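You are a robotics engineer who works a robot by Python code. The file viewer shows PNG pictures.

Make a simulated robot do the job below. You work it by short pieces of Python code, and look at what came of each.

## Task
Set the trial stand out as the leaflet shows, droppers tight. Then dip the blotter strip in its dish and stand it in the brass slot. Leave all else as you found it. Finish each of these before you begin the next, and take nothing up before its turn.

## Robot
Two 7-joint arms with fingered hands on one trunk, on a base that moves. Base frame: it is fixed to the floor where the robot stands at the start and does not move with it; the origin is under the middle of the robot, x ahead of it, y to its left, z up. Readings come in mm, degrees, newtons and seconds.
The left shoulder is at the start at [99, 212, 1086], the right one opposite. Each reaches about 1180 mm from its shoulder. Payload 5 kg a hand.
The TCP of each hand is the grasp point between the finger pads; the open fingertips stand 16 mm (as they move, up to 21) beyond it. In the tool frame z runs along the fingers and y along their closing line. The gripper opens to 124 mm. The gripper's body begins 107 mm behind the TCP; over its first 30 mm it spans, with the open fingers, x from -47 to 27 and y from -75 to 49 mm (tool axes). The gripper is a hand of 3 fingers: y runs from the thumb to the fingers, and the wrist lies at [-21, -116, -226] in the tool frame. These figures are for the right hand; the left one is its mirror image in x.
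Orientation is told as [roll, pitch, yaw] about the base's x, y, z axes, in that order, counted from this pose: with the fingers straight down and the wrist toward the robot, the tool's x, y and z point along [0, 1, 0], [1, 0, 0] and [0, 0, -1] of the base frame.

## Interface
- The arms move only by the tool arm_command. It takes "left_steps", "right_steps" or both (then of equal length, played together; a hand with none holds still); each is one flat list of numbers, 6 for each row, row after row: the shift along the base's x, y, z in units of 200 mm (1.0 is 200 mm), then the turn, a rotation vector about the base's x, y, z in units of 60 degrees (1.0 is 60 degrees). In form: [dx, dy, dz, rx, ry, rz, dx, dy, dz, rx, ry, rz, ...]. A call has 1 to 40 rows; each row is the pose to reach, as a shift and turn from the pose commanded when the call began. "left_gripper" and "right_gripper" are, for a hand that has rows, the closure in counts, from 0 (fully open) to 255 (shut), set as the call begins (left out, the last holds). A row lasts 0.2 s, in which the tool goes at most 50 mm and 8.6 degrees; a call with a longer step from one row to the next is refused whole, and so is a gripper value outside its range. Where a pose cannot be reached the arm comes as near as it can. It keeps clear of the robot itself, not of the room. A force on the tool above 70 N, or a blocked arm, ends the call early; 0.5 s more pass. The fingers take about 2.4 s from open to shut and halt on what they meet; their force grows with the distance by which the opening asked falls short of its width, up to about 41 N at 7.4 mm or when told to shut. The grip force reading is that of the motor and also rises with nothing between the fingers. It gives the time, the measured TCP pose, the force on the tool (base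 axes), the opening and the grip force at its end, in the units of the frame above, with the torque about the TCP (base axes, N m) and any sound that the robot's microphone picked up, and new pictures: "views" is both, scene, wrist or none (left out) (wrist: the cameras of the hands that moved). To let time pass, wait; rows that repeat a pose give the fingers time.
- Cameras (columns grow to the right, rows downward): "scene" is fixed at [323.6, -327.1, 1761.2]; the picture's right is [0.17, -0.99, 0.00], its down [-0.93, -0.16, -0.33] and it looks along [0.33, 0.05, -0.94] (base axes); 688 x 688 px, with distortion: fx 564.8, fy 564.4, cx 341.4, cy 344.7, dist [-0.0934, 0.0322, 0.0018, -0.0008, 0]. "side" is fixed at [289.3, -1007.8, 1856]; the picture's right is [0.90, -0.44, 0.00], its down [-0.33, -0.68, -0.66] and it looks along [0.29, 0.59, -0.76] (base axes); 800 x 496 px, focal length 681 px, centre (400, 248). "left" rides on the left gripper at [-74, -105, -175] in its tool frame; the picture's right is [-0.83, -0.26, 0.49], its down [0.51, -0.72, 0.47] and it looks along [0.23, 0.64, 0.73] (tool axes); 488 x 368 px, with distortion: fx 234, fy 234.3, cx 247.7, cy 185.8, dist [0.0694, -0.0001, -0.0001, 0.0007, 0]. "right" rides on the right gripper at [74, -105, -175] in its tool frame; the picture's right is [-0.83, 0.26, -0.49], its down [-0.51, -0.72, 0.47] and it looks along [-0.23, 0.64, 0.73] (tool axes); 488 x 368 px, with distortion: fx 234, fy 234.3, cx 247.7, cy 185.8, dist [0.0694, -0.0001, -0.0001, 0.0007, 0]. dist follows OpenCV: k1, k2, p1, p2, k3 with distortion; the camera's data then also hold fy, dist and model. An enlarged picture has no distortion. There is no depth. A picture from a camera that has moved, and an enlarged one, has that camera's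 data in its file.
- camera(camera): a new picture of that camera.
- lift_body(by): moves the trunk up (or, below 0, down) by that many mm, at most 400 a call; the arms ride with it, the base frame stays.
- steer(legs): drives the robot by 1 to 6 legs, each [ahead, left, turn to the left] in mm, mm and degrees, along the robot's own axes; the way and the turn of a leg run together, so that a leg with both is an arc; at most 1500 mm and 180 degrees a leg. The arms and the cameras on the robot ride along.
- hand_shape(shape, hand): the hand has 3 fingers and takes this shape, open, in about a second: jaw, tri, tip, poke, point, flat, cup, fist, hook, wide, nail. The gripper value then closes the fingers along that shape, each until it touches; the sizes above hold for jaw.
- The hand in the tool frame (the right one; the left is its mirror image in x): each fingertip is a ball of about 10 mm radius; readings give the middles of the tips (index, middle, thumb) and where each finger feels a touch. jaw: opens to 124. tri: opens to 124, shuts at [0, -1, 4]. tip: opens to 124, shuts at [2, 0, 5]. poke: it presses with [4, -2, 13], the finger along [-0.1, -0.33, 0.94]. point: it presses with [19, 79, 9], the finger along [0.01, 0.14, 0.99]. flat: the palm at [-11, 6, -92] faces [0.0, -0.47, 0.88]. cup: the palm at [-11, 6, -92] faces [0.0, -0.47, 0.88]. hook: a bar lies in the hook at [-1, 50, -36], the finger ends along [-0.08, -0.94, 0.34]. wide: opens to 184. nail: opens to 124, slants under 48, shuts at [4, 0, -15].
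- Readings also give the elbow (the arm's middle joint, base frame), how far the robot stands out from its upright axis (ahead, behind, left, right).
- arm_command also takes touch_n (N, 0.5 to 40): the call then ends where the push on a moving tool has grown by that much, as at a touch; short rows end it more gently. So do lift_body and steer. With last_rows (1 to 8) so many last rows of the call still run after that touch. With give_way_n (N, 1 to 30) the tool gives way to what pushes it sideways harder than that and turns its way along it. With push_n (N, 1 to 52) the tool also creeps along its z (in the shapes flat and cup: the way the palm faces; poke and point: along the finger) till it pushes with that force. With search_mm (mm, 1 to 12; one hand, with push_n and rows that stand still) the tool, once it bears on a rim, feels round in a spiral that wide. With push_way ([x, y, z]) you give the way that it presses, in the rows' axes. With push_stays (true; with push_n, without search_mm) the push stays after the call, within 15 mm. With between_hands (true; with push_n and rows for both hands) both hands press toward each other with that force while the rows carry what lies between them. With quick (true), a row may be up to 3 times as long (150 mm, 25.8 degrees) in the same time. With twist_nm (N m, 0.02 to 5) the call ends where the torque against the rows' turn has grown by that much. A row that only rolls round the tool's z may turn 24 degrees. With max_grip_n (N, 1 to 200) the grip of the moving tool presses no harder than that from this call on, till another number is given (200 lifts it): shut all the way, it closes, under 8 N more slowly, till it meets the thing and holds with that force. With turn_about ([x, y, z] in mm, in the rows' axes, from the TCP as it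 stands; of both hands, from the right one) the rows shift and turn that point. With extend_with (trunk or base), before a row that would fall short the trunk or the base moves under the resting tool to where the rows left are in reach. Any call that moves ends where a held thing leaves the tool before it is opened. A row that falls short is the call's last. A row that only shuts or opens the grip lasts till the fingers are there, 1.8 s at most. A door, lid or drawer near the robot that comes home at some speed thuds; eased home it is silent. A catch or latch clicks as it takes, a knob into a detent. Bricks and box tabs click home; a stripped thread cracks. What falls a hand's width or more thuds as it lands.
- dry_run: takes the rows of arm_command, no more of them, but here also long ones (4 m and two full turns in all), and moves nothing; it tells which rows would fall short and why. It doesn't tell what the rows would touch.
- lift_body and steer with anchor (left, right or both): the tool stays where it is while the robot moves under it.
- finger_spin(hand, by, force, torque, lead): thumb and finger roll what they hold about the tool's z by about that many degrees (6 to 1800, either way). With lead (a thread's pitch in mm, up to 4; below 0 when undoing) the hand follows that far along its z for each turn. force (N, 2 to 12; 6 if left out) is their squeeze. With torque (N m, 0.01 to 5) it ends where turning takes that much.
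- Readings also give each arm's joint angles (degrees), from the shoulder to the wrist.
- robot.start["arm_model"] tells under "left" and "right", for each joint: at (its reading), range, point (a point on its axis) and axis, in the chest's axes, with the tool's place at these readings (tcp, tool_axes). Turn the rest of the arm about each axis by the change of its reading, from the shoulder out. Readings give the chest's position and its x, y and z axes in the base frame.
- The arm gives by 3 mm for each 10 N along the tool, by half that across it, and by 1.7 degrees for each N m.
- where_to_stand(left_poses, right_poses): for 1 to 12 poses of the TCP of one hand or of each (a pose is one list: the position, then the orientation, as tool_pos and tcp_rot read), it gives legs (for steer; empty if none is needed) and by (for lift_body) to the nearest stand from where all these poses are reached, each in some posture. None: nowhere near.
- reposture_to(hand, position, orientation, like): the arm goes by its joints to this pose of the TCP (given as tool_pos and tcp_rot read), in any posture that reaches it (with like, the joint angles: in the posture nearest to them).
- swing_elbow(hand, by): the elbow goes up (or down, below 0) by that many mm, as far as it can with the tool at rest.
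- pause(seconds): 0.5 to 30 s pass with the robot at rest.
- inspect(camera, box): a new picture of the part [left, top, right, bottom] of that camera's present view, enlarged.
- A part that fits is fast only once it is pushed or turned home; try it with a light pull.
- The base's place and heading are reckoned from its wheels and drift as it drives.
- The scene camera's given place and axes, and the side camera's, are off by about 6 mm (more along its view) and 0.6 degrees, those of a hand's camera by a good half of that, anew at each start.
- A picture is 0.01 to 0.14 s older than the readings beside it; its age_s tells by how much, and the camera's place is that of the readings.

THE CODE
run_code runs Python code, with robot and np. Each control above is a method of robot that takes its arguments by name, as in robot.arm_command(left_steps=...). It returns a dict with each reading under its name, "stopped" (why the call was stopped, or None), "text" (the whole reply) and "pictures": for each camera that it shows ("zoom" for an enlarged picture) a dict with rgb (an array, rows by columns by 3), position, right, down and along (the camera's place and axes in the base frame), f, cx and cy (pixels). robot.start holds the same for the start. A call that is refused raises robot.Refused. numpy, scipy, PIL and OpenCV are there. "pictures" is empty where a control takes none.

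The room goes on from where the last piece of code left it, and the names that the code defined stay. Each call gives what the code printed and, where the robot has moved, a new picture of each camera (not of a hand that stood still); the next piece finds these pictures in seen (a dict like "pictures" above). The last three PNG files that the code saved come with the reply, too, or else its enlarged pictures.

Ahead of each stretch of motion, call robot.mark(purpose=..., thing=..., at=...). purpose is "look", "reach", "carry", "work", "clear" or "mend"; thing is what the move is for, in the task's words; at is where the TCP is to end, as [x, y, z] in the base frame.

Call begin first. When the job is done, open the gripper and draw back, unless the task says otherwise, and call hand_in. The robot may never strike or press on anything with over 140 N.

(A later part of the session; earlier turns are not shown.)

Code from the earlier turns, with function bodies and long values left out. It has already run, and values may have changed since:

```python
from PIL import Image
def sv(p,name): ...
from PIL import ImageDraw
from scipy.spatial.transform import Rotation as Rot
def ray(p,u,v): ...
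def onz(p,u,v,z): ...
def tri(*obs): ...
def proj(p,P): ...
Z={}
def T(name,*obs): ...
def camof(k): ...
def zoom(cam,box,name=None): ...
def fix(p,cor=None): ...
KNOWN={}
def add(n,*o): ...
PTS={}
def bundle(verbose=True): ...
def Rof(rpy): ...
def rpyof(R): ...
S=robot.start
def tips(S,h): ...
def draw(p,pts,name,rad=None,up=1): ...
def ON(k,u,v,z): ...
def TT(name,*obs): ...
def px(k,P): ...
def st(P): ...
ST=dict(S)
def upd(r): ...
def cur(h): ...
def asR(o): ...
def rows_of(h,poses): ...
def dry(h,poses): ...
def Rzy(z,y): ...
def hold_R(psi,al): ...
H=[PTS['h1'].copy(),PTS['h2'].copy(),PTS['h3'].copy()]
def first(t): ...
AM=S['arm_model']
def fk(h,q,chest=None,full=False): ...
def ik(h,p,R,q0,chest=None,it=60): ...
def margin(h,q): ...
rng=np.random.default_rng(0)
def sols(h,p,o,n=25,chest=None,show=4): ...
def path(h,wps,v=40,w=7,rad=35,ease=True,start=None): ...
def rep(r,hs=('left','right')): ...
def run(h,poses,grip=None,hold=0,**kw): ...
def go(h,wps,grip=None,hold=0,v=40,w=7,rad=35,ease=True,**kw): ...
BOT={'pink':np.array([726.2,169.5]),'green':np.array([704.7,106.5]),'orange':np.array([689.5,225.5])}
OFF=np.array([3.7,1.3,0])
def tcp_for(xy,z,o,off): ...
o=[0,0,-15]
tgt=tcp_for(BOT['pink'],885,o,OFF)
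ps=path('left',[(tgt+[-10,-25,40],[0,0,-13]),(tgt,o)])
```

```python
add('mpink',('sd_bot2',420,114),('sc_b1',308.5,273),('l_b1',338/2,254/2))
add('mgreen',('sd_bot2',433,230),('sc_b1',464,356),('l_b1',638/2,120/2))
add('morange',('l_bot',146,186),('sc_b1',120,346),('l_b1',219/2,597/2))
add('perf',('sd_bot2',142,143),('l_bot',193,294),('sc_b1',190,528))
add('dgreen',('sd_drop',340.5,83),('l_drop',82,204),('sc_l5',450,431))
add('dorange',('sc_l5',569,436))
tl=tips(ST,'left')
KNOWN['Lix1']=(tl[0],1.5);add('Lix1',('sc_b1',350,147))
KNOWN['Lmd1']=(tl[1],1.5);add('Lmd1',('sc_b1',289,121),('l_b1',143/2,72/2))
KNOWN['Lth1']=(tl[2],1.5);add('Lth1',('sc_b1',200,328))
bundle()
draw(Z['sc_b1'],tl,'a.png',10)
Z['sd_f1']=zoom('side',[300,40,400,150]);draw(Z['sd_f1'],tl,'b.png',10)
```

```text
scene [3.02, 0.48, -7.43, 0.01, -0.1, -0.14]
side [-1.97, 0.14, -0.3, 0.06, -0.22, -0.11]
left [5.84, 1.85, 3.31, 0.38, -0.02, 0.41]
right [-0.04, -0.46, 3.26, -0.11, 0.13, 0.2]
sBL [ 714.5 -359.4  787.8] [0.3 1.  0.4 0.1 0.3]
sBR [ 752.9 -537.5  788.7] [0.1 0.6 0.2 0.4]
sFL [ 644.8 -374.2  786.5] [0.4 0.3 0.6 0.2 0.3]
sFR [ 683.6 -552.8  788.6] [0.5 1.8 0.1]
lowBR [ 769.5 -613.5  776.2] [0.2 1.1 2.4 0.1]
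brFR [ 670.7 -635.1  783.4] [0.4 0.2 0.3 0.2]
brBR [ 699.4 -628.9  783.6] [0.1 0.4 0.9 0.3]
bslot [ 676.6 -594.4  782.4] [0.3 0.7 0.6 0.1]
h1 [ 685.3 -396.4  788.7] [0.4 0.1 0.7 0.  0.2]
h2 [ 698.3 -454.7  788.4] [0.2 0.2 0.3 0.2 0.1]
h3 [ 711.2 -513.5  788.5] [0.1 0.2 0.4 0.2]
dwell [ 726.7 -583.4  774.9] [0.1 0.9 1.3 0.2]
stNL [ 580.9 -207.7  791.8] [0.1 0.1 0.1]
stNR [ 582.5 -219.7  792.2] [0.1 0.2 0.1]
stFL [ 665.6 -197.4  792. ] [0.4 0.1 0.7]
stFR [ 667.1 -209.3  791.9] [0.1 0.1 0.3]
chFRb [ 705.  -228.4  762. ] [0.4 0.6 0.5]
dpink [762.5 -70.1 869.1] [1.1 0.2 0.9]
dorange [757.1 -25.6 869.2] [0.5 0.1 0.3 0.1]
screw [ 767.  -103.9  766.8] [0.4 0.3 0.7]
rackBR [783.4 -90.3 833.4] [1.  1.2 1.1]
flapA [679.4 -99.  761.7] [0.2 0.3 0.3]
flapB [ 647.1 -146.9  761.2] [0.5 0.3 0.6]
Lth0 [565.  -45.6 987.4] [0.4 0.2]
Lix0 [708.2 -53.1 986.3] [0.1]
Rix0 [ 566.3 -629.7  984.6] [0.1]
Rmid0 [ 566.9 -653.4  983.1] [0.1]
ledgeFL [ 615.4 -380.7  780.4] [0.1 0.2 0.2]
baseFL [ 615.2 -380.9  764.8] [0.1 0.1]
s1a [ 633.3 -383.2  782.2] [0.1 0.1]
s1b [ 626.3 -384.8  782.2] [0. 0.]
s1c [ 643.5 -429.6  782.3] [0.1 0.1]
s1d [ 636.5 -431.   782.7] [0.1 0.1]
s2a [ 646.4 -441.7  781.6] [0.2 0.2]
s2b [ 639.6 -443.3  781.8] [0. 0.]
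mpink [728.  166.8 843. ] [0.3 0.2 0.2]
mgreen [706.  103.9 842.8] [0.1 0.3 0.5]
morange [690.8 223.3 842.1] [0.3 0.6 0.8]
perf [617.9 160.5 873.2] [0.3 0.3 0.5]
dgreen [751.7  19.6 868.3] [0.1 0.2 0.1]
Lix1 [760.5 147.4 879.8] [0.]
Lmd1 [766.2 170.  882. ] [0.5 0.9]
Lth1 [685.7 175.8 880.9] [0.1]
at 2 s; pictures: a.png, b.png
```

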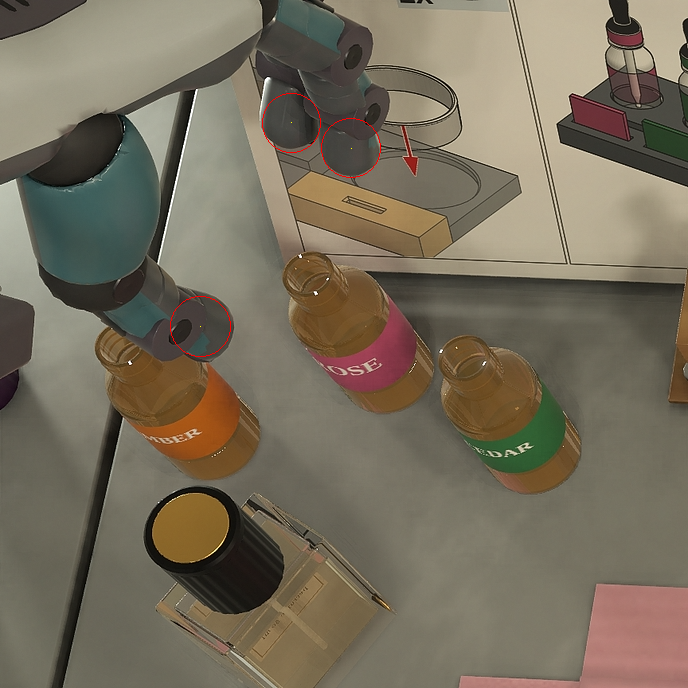

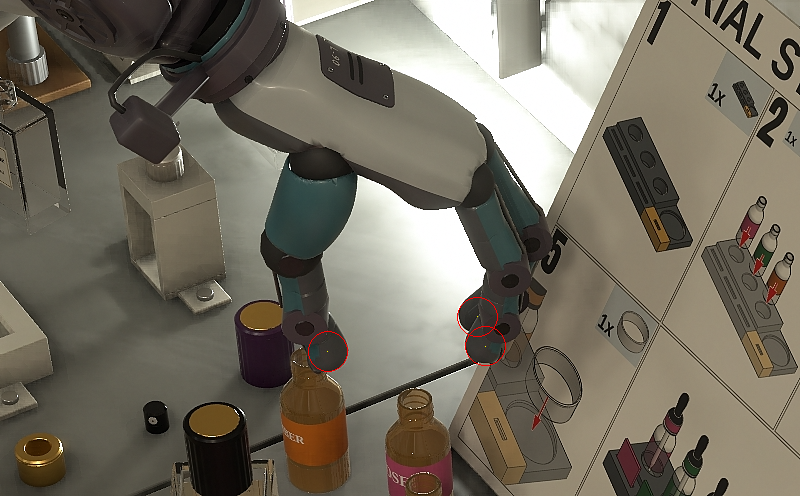

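```python
def onplane(k,u,v,P0,n):
    o,d=ray(fix(Z[k]),u,v);return o+d*((P0-o)@n)/(d@n)
def totool(h,P): p,R=cur(h);return (np.array(P)-p)@R
p,R=cur('left')
for nm,u,v,x in [('DIP',503,328,-18),('PIP',510,281,-19),('MCP',478,185,-10),('thIP',305,328,-11),('thMCP',292,250,0),('thbase',322,160,0)]:
    print(nm,totool('left',onplane('sd_f1',u,v,p+R[:,0]*x,R[:,0])))
BOT={c:PTS['m'+c][:2].copy() for c in BOT}
o=[0,0,-15]
tgt=tcp_for(BOT['pink'],808,o,OFF)
r=go('left',[(tgt+[0,0,45],o),(tgt,o)],v=25)
r=run('left',[cur('left')],grip=255,max_grip_n=14,hold=1)
```

```text
DIP [-18.   47.5 -12.2]
PIP [-19.   51.8 -41.1]
MCP [-10.   39.4 -92.8]
thIP [-11.  -50.4 -21.3]
thMCP [  0.  -52.2 -60.5]
thbase [   0.   -33.5 -109.9]
t 3.7 stopped: None
left [725.1, 164.1, 807.6] [0.0, 0.2, -15.0] F [0.0, -0.6, 0.3] T [0.05, 0.02, -0.02] gap 58.3 gf 0.0 
   tips [[-8.6, 39.4, 5.2], [14.8, 39.0, 4.6], [-0.2, -39.6, 3.4]] q [103.7, 55.1, -70.0, 119.9, 52.4, -72.3, 49.5]
  > left joints allow a turn about the tool's z of: [210.0, -120.0]
t 5.9 stopped: None
left [725.0, 163.8, 807.8] [0.0, 0.2, -15.1] F [0.1, 0.1, 0.2] T [-0.01, 0.0, -0.02] gap 21.3 gf 11.0 
   tips [[-9.1, 15.9, 4.4], [16.5, 20.9, 4.5], [0.6, -25.0, 4.7]] q [103.7, 55.1, -70.0, 119.9, 52.5, -72.3, 49.5]
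  > left_mean force: [0.12, -0.16, 0.01]
  > left_touch: [[-3.0, 11.6, 4.5], [13.3, 13.8, 5.6], [3.3, -17.0, 4.0]]
  > right_mean force: [0.13, 0.04, -0.16]
  > left joints allow a turn about the tool's z of: [210.0, -120.0]
at 6 s; pictures: scene, left, side
```

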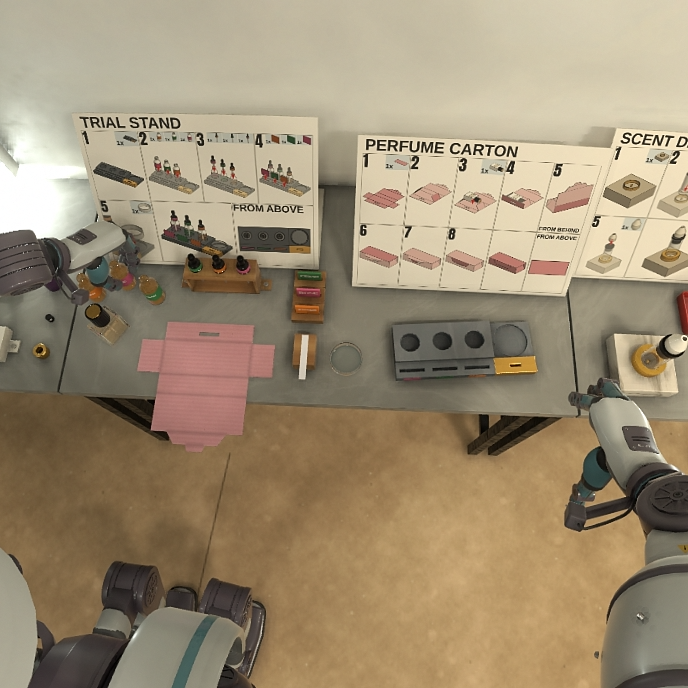

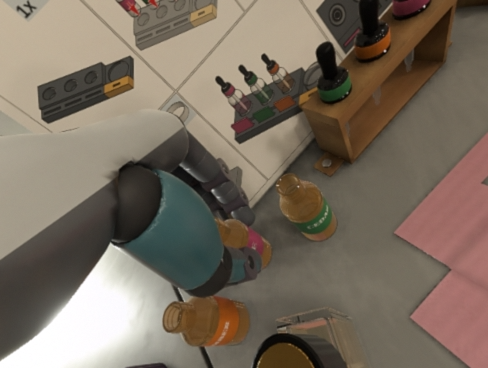

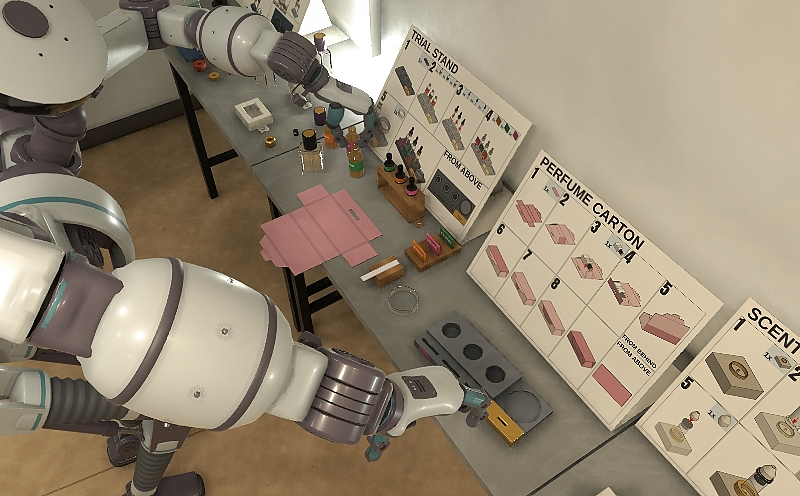

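```python
def circ(P):
    P=np.array(P)[:,:2];A=np.c_[2*P,np.ones(len(P))];s=np.linalg.lstsq(A,(P**2).sum(1),rcond=None)[0];return s[:2],np.sqrt(s[2]+s[:2]@s[:2])
print(circ(ST['left_fingertips']),circ(ST['left_touch']))
def around(cam,P,half,name=None,key=None):
    base=dict(robot.camera(camera=cam)['pictures'][cam],cam=cam);q=fix(base)
    u,v=proj(q,P);r=half*q['f']/np.linalg.norm(np.array(P)-q['position']);Hh,W=base['rgb'].shape[:2]
    p=zoom(cam,[max(0,u-r),max(0,v-r),min(W,u+r),min(Hh,v+r)],name)
    if key: Z[key]=p
    return p
def ring(c,r,n=36,R=None):
    t=np.linspace(0,2*np.pi,n,endpoint=False);d=np.c_[np.cos(t),np.sin(t),0*t]*r
    return list(np.array(c,float)+(d if R is None else d@R.T))
def dots(p,pts,name,up=1):
    im=Image.fromarray(p['rgb'])
    if up!=1: im=im.resize((im.width*up,im.height*up),Image.LANCZOS)
    d=ImageDraw.Draw(im);q=fix(p)
    for P in pts:
        u,v=(proj(q,P)+.5)*up-.5;d.ellipse([u-1,v-1,u+1,v+1],fill=(0,255,255))
    im.save(name)
p,R=cur('left');c=p+R@np.r_[circ(ST['left_fingertips'])[0],0];print(c)
m=ring([*c[:2],762],16.7)+ring([*c[:2],842.7],9,20)
dots(around('scene',c,70),m,'a.png');dots(around('side',c,70),m,'b.png');dots(around('left',c,55),m,'c.png',2)
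```

```text
(array([ 7.6, -1.7]), np.float64(24.307381164541688)) (array([ 7. , -1.2]), np.float64(16.246826750159986))
[725.3 171.6 807.8]
at 6 s; pictures: a.png, b.png, c.png
```

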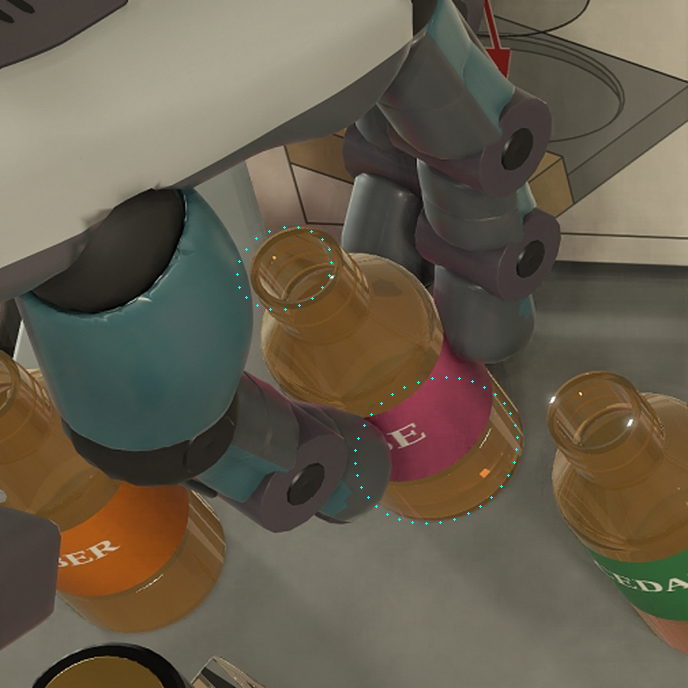

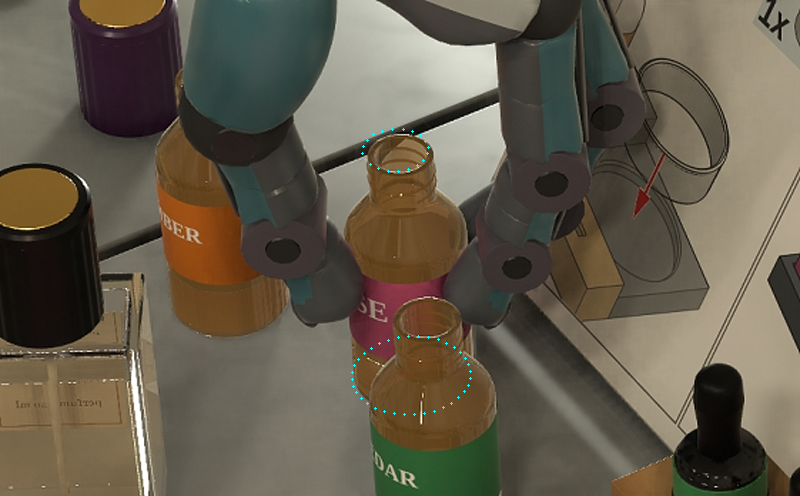

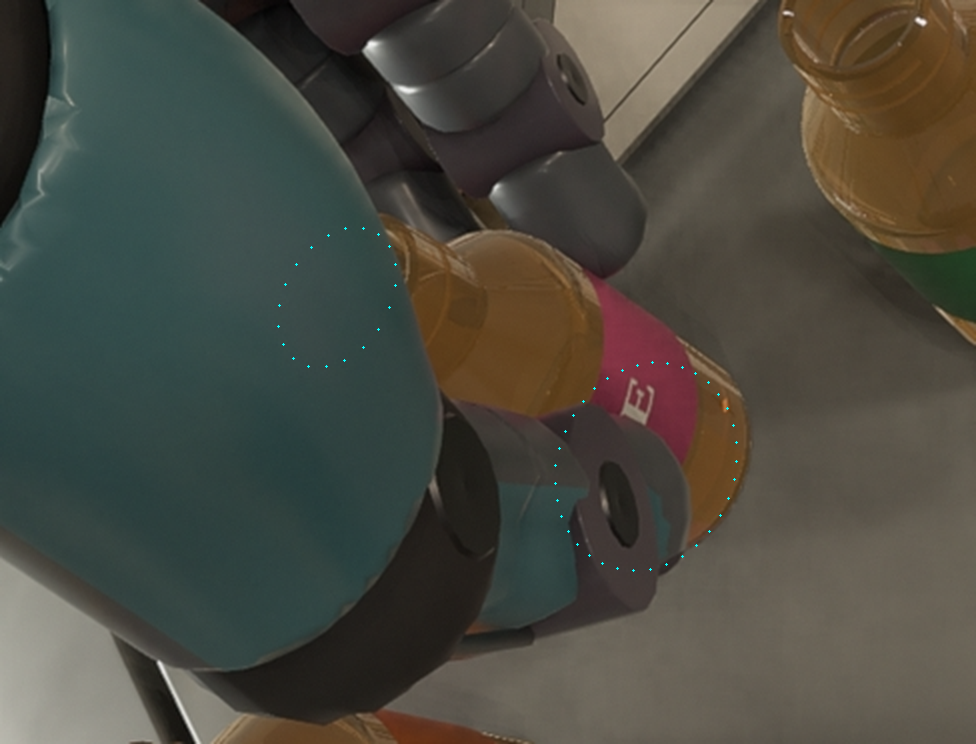

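```python
H=[PTS['h1'].copy(),PTS['h2'].copy(),PTS['h3'].copy()]
held=np.array([6.2,-1.2,0]);hz=ST['left_tool_pos'][2]-762
o=[0,0,-15];p,R=cur('left')
tgt=tcp_for(H[0],789+7+hz,o,held)
ps=path('left',[(p+[0,0,105],o),([690,40,920],o),(tgt+[-3,40,62],o),(tgt+[0,0,25],o),(tgt,o)],rad=[30,60,40,15,0])
print(len(ps),first(dry('left',ps+[(tgt-[0,0,25],o)])['text']))
robot.mark(purpose='carry',thing='pink bottle',at=tcp_for(H[0],773+hz,o,held).tolist())
r=run('left',ps)
c=np.r_[H[0][:2],800]
around('scene',c,55,'a.png','sc_p1');around('side',c,55,'b.png','sd_p1');around('right',c,55,'c.png','r_p1')
```

```text
20 every row is in reach
t 10.4 stopped: None
left [685.0, -403.1, 844.5] [-0.2, 0.1, -15.1] F [-0.5, 0.1, -0.3] T [0.04, -0.01, 0.01] gap 19.6 gf 13.7 
   tips [[-8.1, 15.5, 4.8], [16.0, 20.4, 5.3], [-0.9, -24.5, 3.8]] q [124.5, -10.3, -90.1, 82.3, 52.0, -82.5, 80.0]
  > left_touch: [[-2.8, 10.2, 5.1], [13.2, 14.0, 5.3], [2.1, -16.7, 3.2]]
  > left joints allow a turn about the tool's z of: [130.0, -50.0]
at 10 s; pictures: scene, left, side, a.png, b.png, c.png
```

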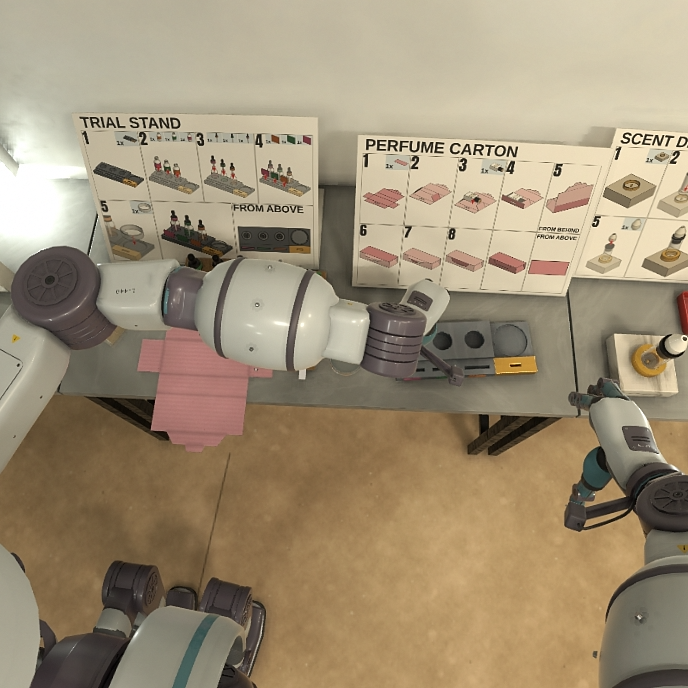

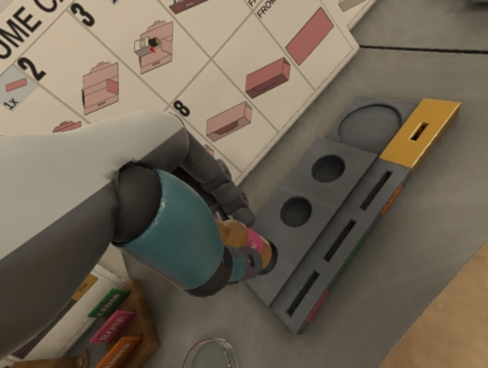

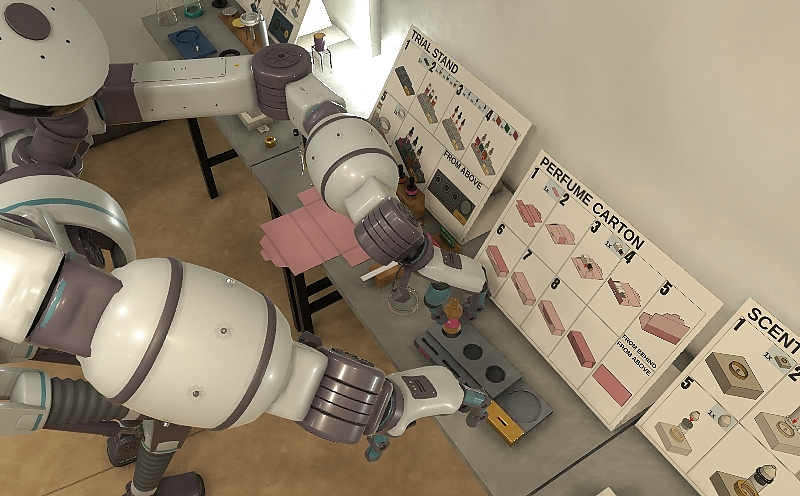

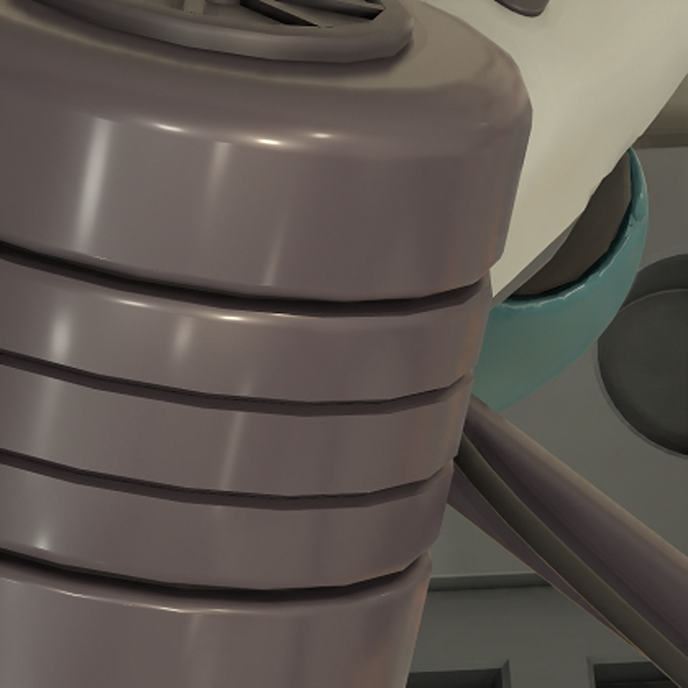

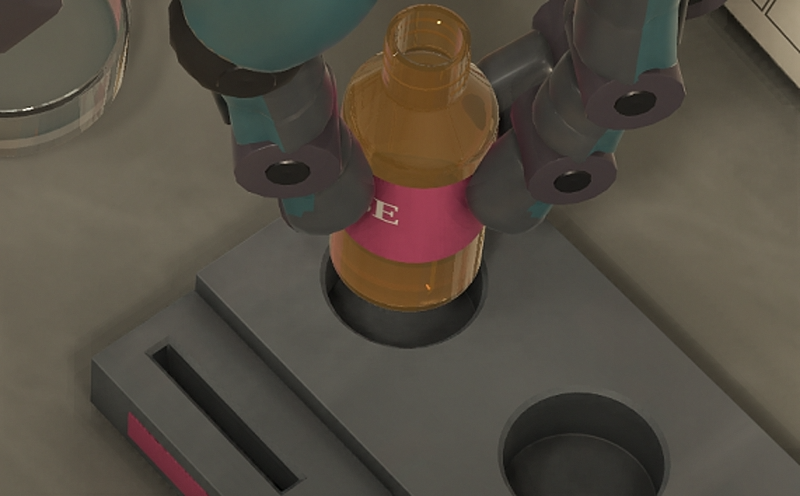

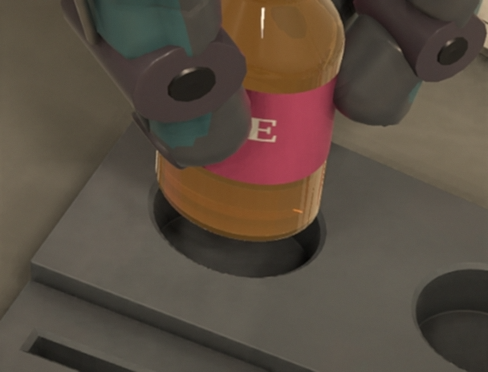

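```python
Z['l_st1']=zoom('left',[225,75,475,345]);Image.fromarray(Z['l_st1']['rgb']).resize((976,736),Image.LANCZOS).save('c.png')
zb=ST['left_tool_pos'][2]-hz
m=ring([*H[0][:2],zb],16.5)+ring([*H[0][:2],zb+80.7],9,20)+ring(H[0],18.4)
dots(Z['sd_p1'],m,'a.png');dots(Z['r_p1'],m,'b.png',2)
dots(Z['l_st1'],m+ring(H[1],18.4)+ring(H[2],18.4)+[PTS[k] for k in ['sFL','sFR','brFR','brBR','bslot','ledgeFL','s1a','s1b','s1c','s1d','lowBR','sBR']],'c.png',2)
```

```text
at 10 s; pictures: a.png, b.png, c.png
```

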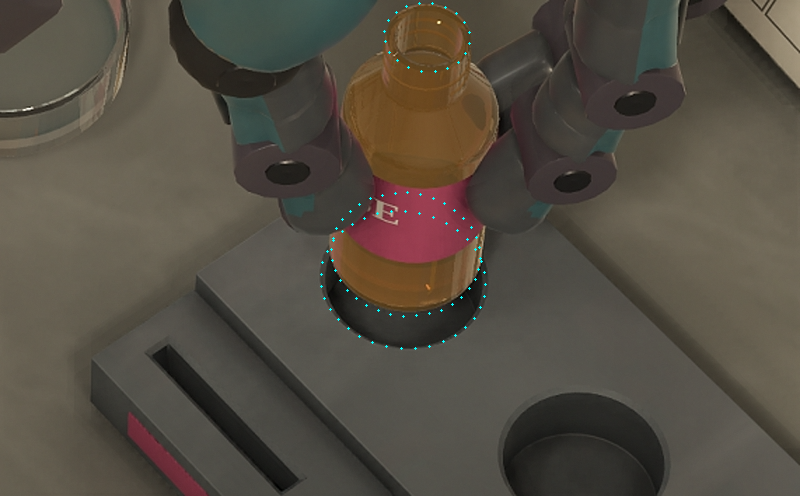

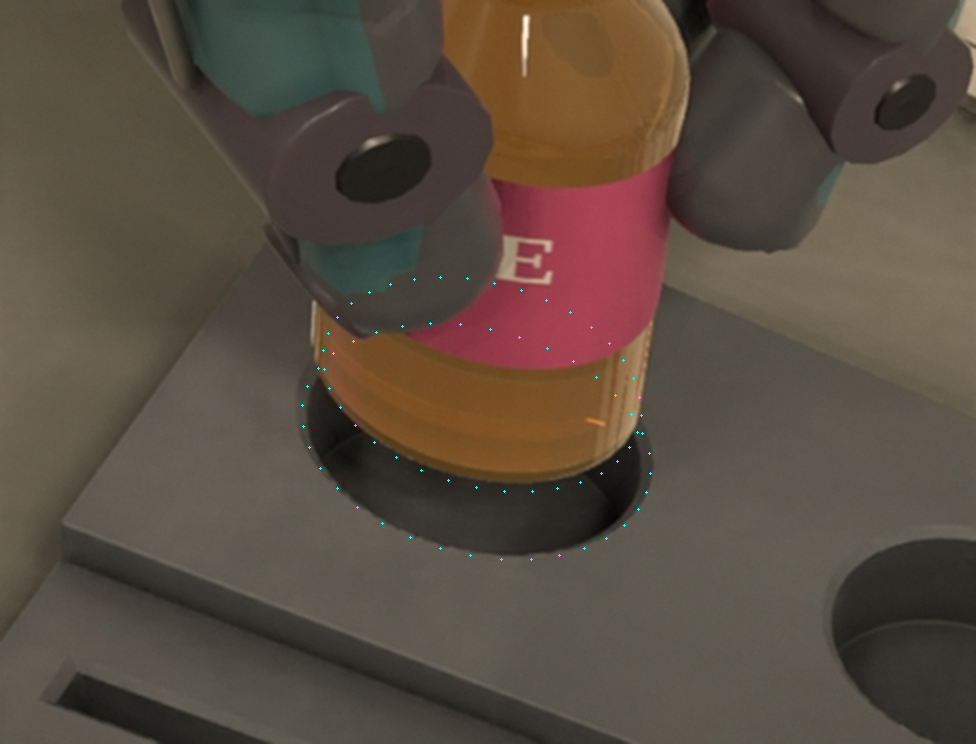

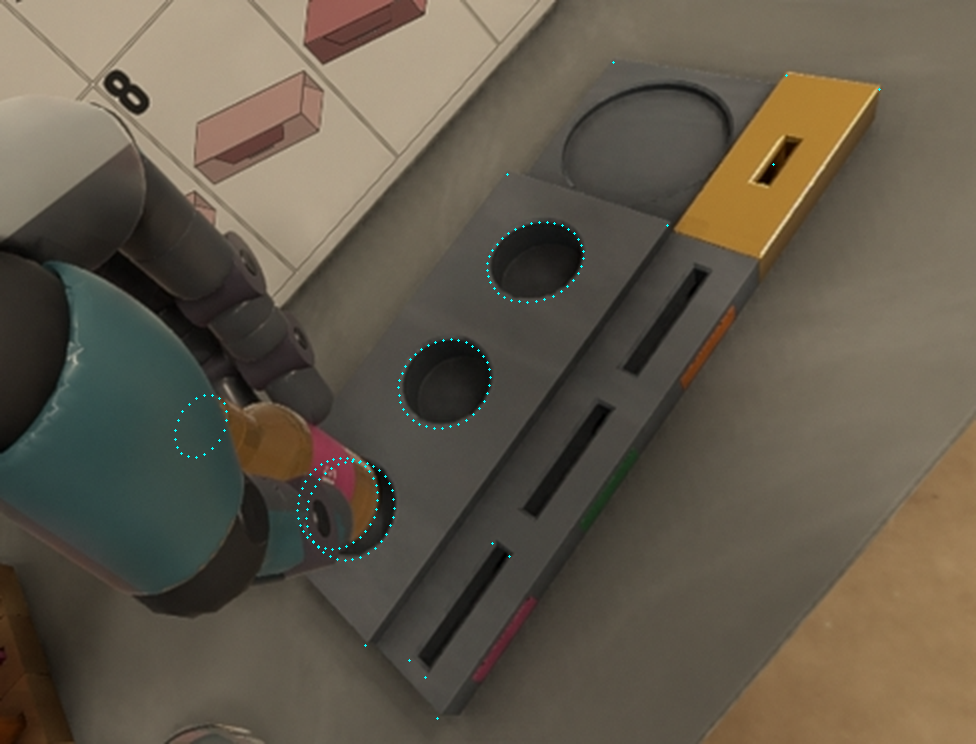

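```python
add('h2',('l_st1',446/2,382/2));add('h3',('l_st1',537/2,260/2));add('brFR',('l_st1',880/2,88/2));add('brBR',('l_st1',789/2,73/2));add('bslot',('l_st1',776/2,161/2))
add('sFL',('l_st1',368/2,642/2));add('sFR',('l_st1',669/2,222/2));add('ledgeFL',('l_st1',441/2,714/2));add('s1a',('l_st1',412/2,658/2));add('s1b',('l_st1',429/2,672/2));add('lowBR',('l_st1',615/2,59/2))
p,R=cur('left')
ps=[(p+[0,-.5,-d],[0,0,-15]) for d in (4,8,12,16,20,23,25,27,29,31)]
r=run('left',ps,touch_n=4)
print('bottom z',ST['left_tool_pos'][2]-hz)
around('side',np.r_[H[0][:2],800],55,'a.png');around('right',np.r_[H[0][:2],800],55,'b.png');
```

```text
t 12.9 stopped: stopped in row 10 (left hand): the force on the tool changed by as much as was asked; the commanded pose now lies on the row's line, as far along as the tool got
left [685.5, -403.2, 817.3] [-0.2, 0.1, -15.0] F [-0.4, 0.3, -0.2] T [0.02, -0.02, 0.02] gap 20.1 gf 14.1 
   tips [[-8.1, 15.5, 4.8], [16.0, 20.4, 5.3], [-1.7, -23.5, 2.7]] q [122.6, -10.5, -91.7, 81.8, 50.2, -81.1, 80.7]
  > left_touch: [[-2.1, 10.7, 4.6], [13.1, 13.1, 5.8], [1.4, -17.1, 3.7]]
  > left joints allow a turn about the tool's z of: [130.0, -40.0]
  > stopped in row 10 (left hand): the force on the tool changed by as much as was asked; the commanded pose now lies on the row's line, as far along as the tool got
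bottom z 771.5
at 13 s; pictures: scene, left, side, a.png, b.png
```

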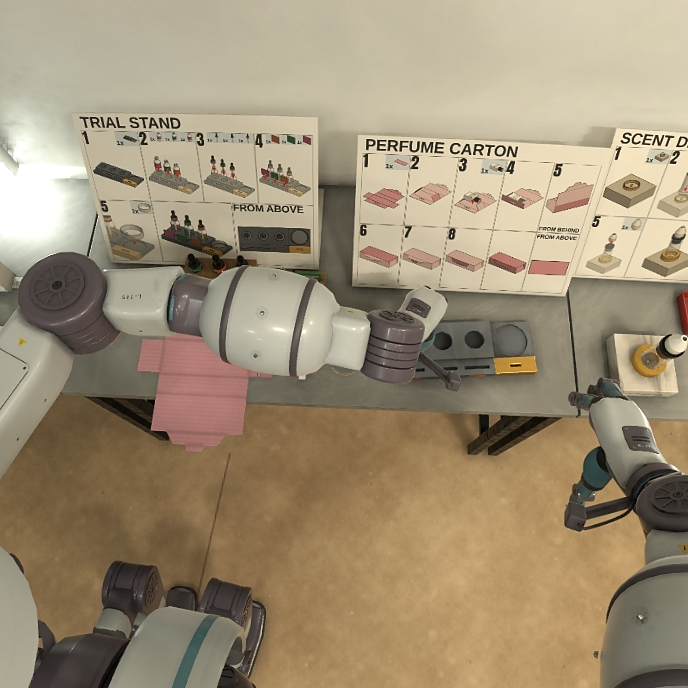

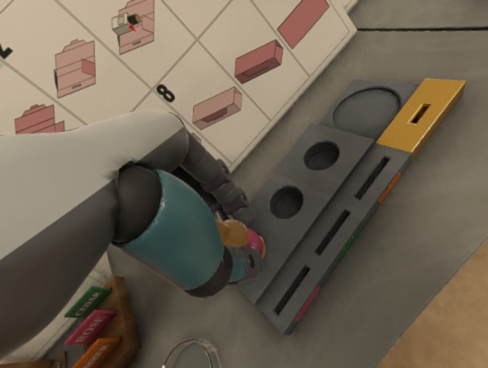

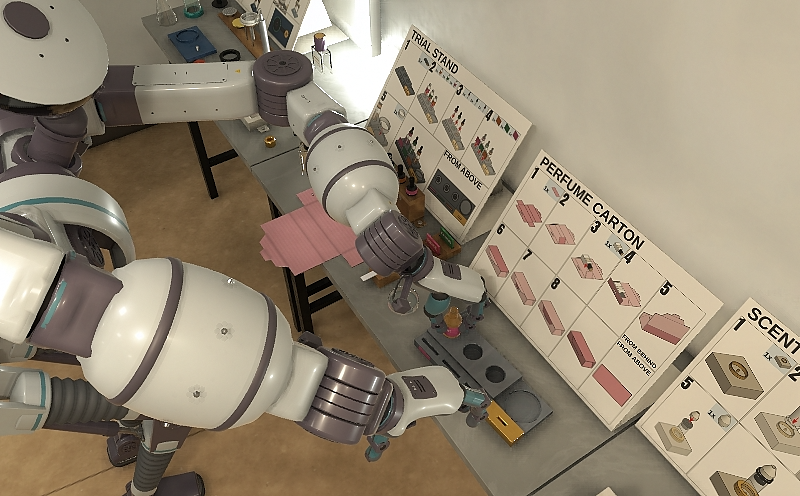

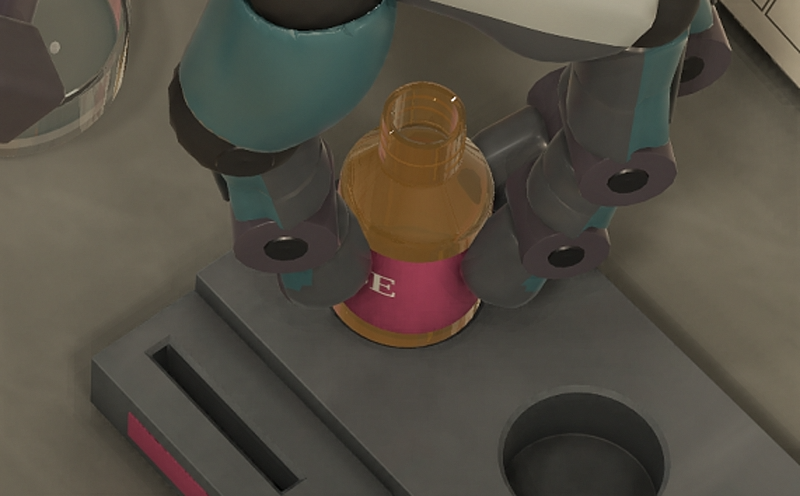

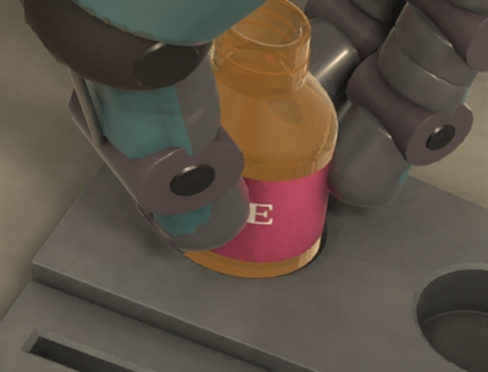

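```python
robot.mark(purpose='clear',thing='pink bottle',at=(cur('left')[0]+[0,0,70]).tolist())
r=run('left',[cur('left')],grip=140)
p,R=cur('left');o=[0,0,-28];OFF=np.array([5.5,-0.5,0])
tgt=tcp_for(BOT['green'],808,o,OFF)
ps=path('left',[(p+[0,0,95],[0,0,-15]),([672,-60,925],[0,0,-24]),(tgt+[0,0,105],o),(tgt+[0,0,40],o),(tgt,o)],rad=[40,80,45,10,0])
print(len(ps),first(dry('left',ps)['text']))
robot.mark(purpose='reach',thing='green bottle',at=tgt.tolist())
r=run('left',ps)
if not r['stopped']:
    r=run('left',[cur('left')],grip=255,max_grip_n=14,hold=1)
    print(circ(ST['left_fingertips']),circ(ST['left_touch']))
    p,R=cur('left');c=p+R@np.r_[circ(ST['left_touch'])[0],0];print(c)
    m=ring([*c[:2],762],16.7)+ring([*c[:2],842.7],9,20)
    dots(around('scene',c,60),m,'a.png');dots(around('side',c,60),m,'b.png')
```

```text
t 14.7 stopped: None
left [685.7, -403.3, 817.1] [-0.2, 0.1, -15.0] F [-0.3, 0.5, -0.4] T [0.01, 0.03, 0.03] gap 55.4 gf 0.0 
   tips [[-9.0, 37.1, 5.5], [16.0, 37.4, 4.6], [0.2, -39.0, 2.8]] q [122.6, -10.5, -91.7, 81.7, 50.2, -81.1, 80.7]
  > left_mean force: [0.07, -0.05, 0.33]
  > right_mean force: [-0.02, 0.01, -0.04]
  > left joints allow a turn about the tool's z of: [130.0, -40.0]
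19 every row is in reach
t 18.8 stopped: None
left [702.8, 99.6, 804.7] [0.2, -0.2, -27.7] F [-0.5, 0.7, -0.9] T [-0.02, 0.05, -0.01] gap 55.7 gf 0.0 
   tips [[-9.0, 37.1, 5.5], [16.0, 37.4, 4.6], [0.2, -39.0, 2.8]] q [116.0, 52.6, -85.6, 121.3, 56.4, -63.0, 47.1]
  > left joints allow a turn about the tool's z of: [210.0, -120.0]
t 20.8 stopped: None
left [702.6, 99.3, 805.1] [0.2, -0.2, -27.7] F [0.4, -0.6, 0.2] T [0.04, -0.02, -0.02] gap 23.5 gf 9.3 
   tips [[-8.8, 18.7, 4.2], [15.6, 21.2, 5.2], [0.2, -24.7, 4.0]] q [116.0, 52.6, -85.6, 121.3, 56.4, -63.0, 47.1]
  > left_mean force: [0.33, -0.04, 0.33]
  > left_touch: [[-4.4, 12.2, 5.0], [11.2, 14.9, 4.6], [0.2, -17.3, 4.1]]
  > right_mean force: [-0.01, -0.04, -0.21]
  > left joints allow a turn about the tool's z of: [210.0, -120.0]
(array([ 5.5, -1. ]), np.float64(24.334685614515703)) (array([ 6. , -1.3]), np.float64(17.015894662729828))
[704.2 105.2 805.1]
at 21 s; pictures: scene, left, side, a.png, b.png
```

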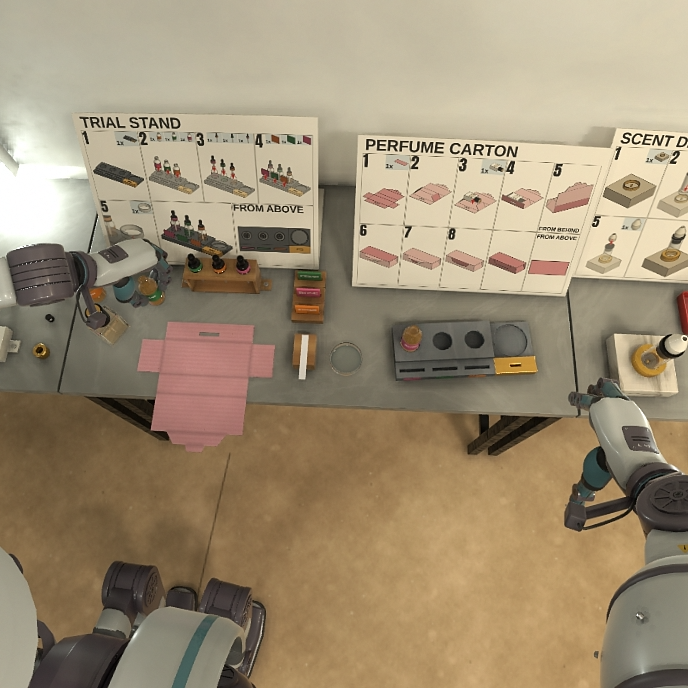

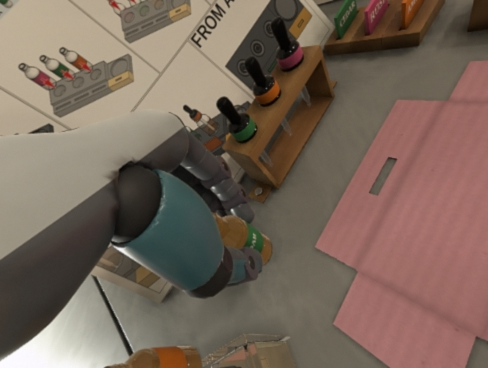

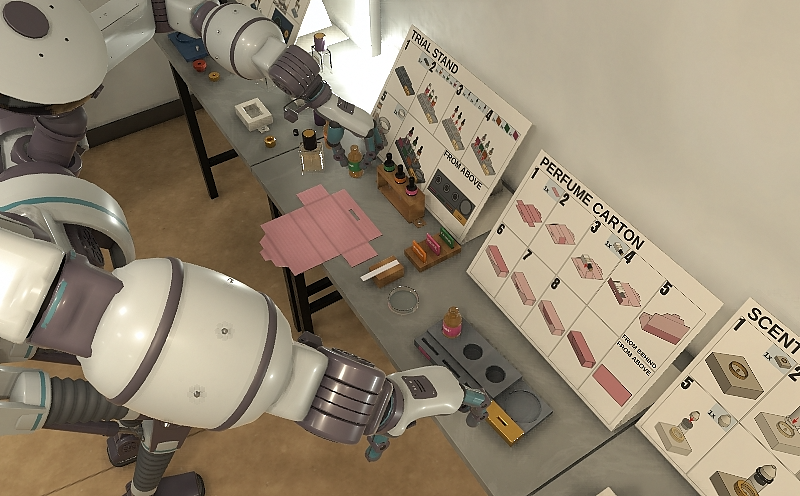

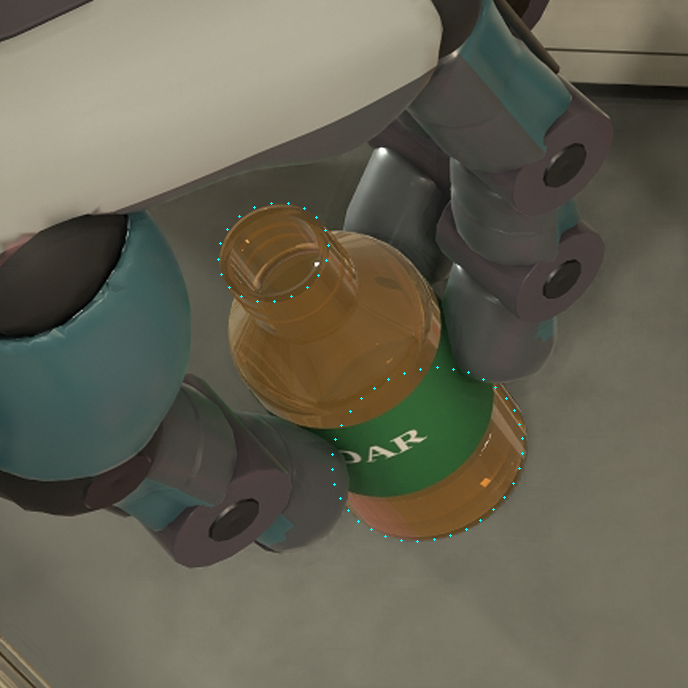

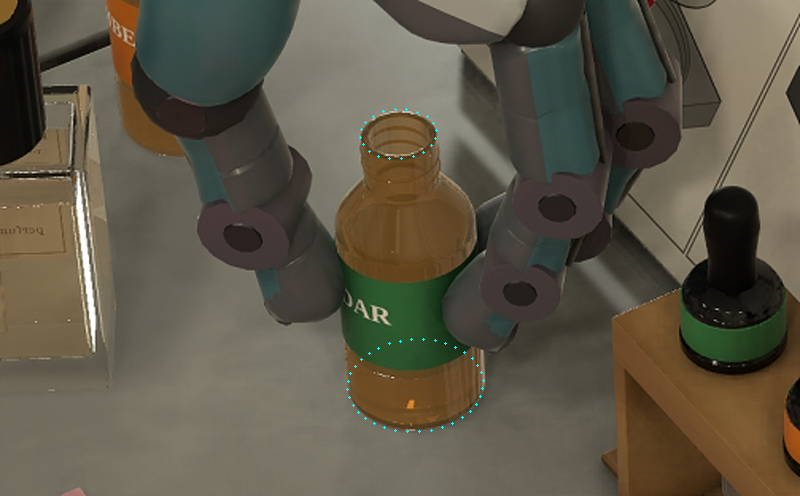

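```python
held=np.array([5.6,-1.0,0]);hz=ST['left_tool_pos'][2]-762
o=[0,0,-28];p,R=cur('left')
tgt=tcp_for(H[1],789+5+hz,o,held)
ps=path('left',[(p+[0,0,60],o),([675,60,925],o),([670,-380,925],o),(tgt+[0,0,85],o),(tgt+[0,0,25],o),(tgt,o)],rad=[30,50,40,30,10,0])
print(len(ps),first(dry('left',ps+[(tgt-[0,0,25],o)])['text']))
robot.mark(purpose='carry',thing='green bottle',at=tcp_for(H[1],772+hz,o,held).tolist())
r=run('left',ps)
def show_bottle(i):
    c=np.r_[H[i][:2],810];zb=ST['left_tool_pos'][2]-hz
    m=ring([*H[i][:2],zb],16.5)+ring([*H[i][:2],zb+80.7],9,20)+ring(H[i],18.4)
    dots(around('side',c,55),m,'a.png');dots(around('right',c,50),m,'b.png',2);dots(around('left',c,55),m,'c.png',2)
    p,R=cur('left');print('by touch',p+R@np.r_[circ(ST['left_touch'])[0],0],'by tips',p+R@np.r_[circ(ST['left_fingertips'])[0],0],H[i])
show_bottle(1)
```

```text
21 every row is in reach
t 25.6 stopped: None
left [697.1, -459.0, 841.2] [0.3, -0.2, -28.2] F [-0.2, -0.1, 0.0] T [-0.02, 0.01, 0.0] gap 22.9 gf 10.3 
   tips [[-8.8, 18.7, 4.2], [15.6, 21.2, 5.2], [-0.7, -24.2, 2.8]] q [124.9, -15.0, -91.2, 72.9, 55.6, -71.5, 65.6]
  > left_touch: [[-4.6, 11.5, 6.0], [11.9, 15.5, 5.1], [-0.1, -16.9, 3.5]]
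  > left joints allow a turn about the tool's z of: [90.0, -30.0]
by touch [ 699.5 -452.1  841.2] by tips [ 699.  -453.7  841.2] [ 698.3 -454.7  788.4]
at 26 s; pictures: scene, left, side, a.png, b.png, c.png
```

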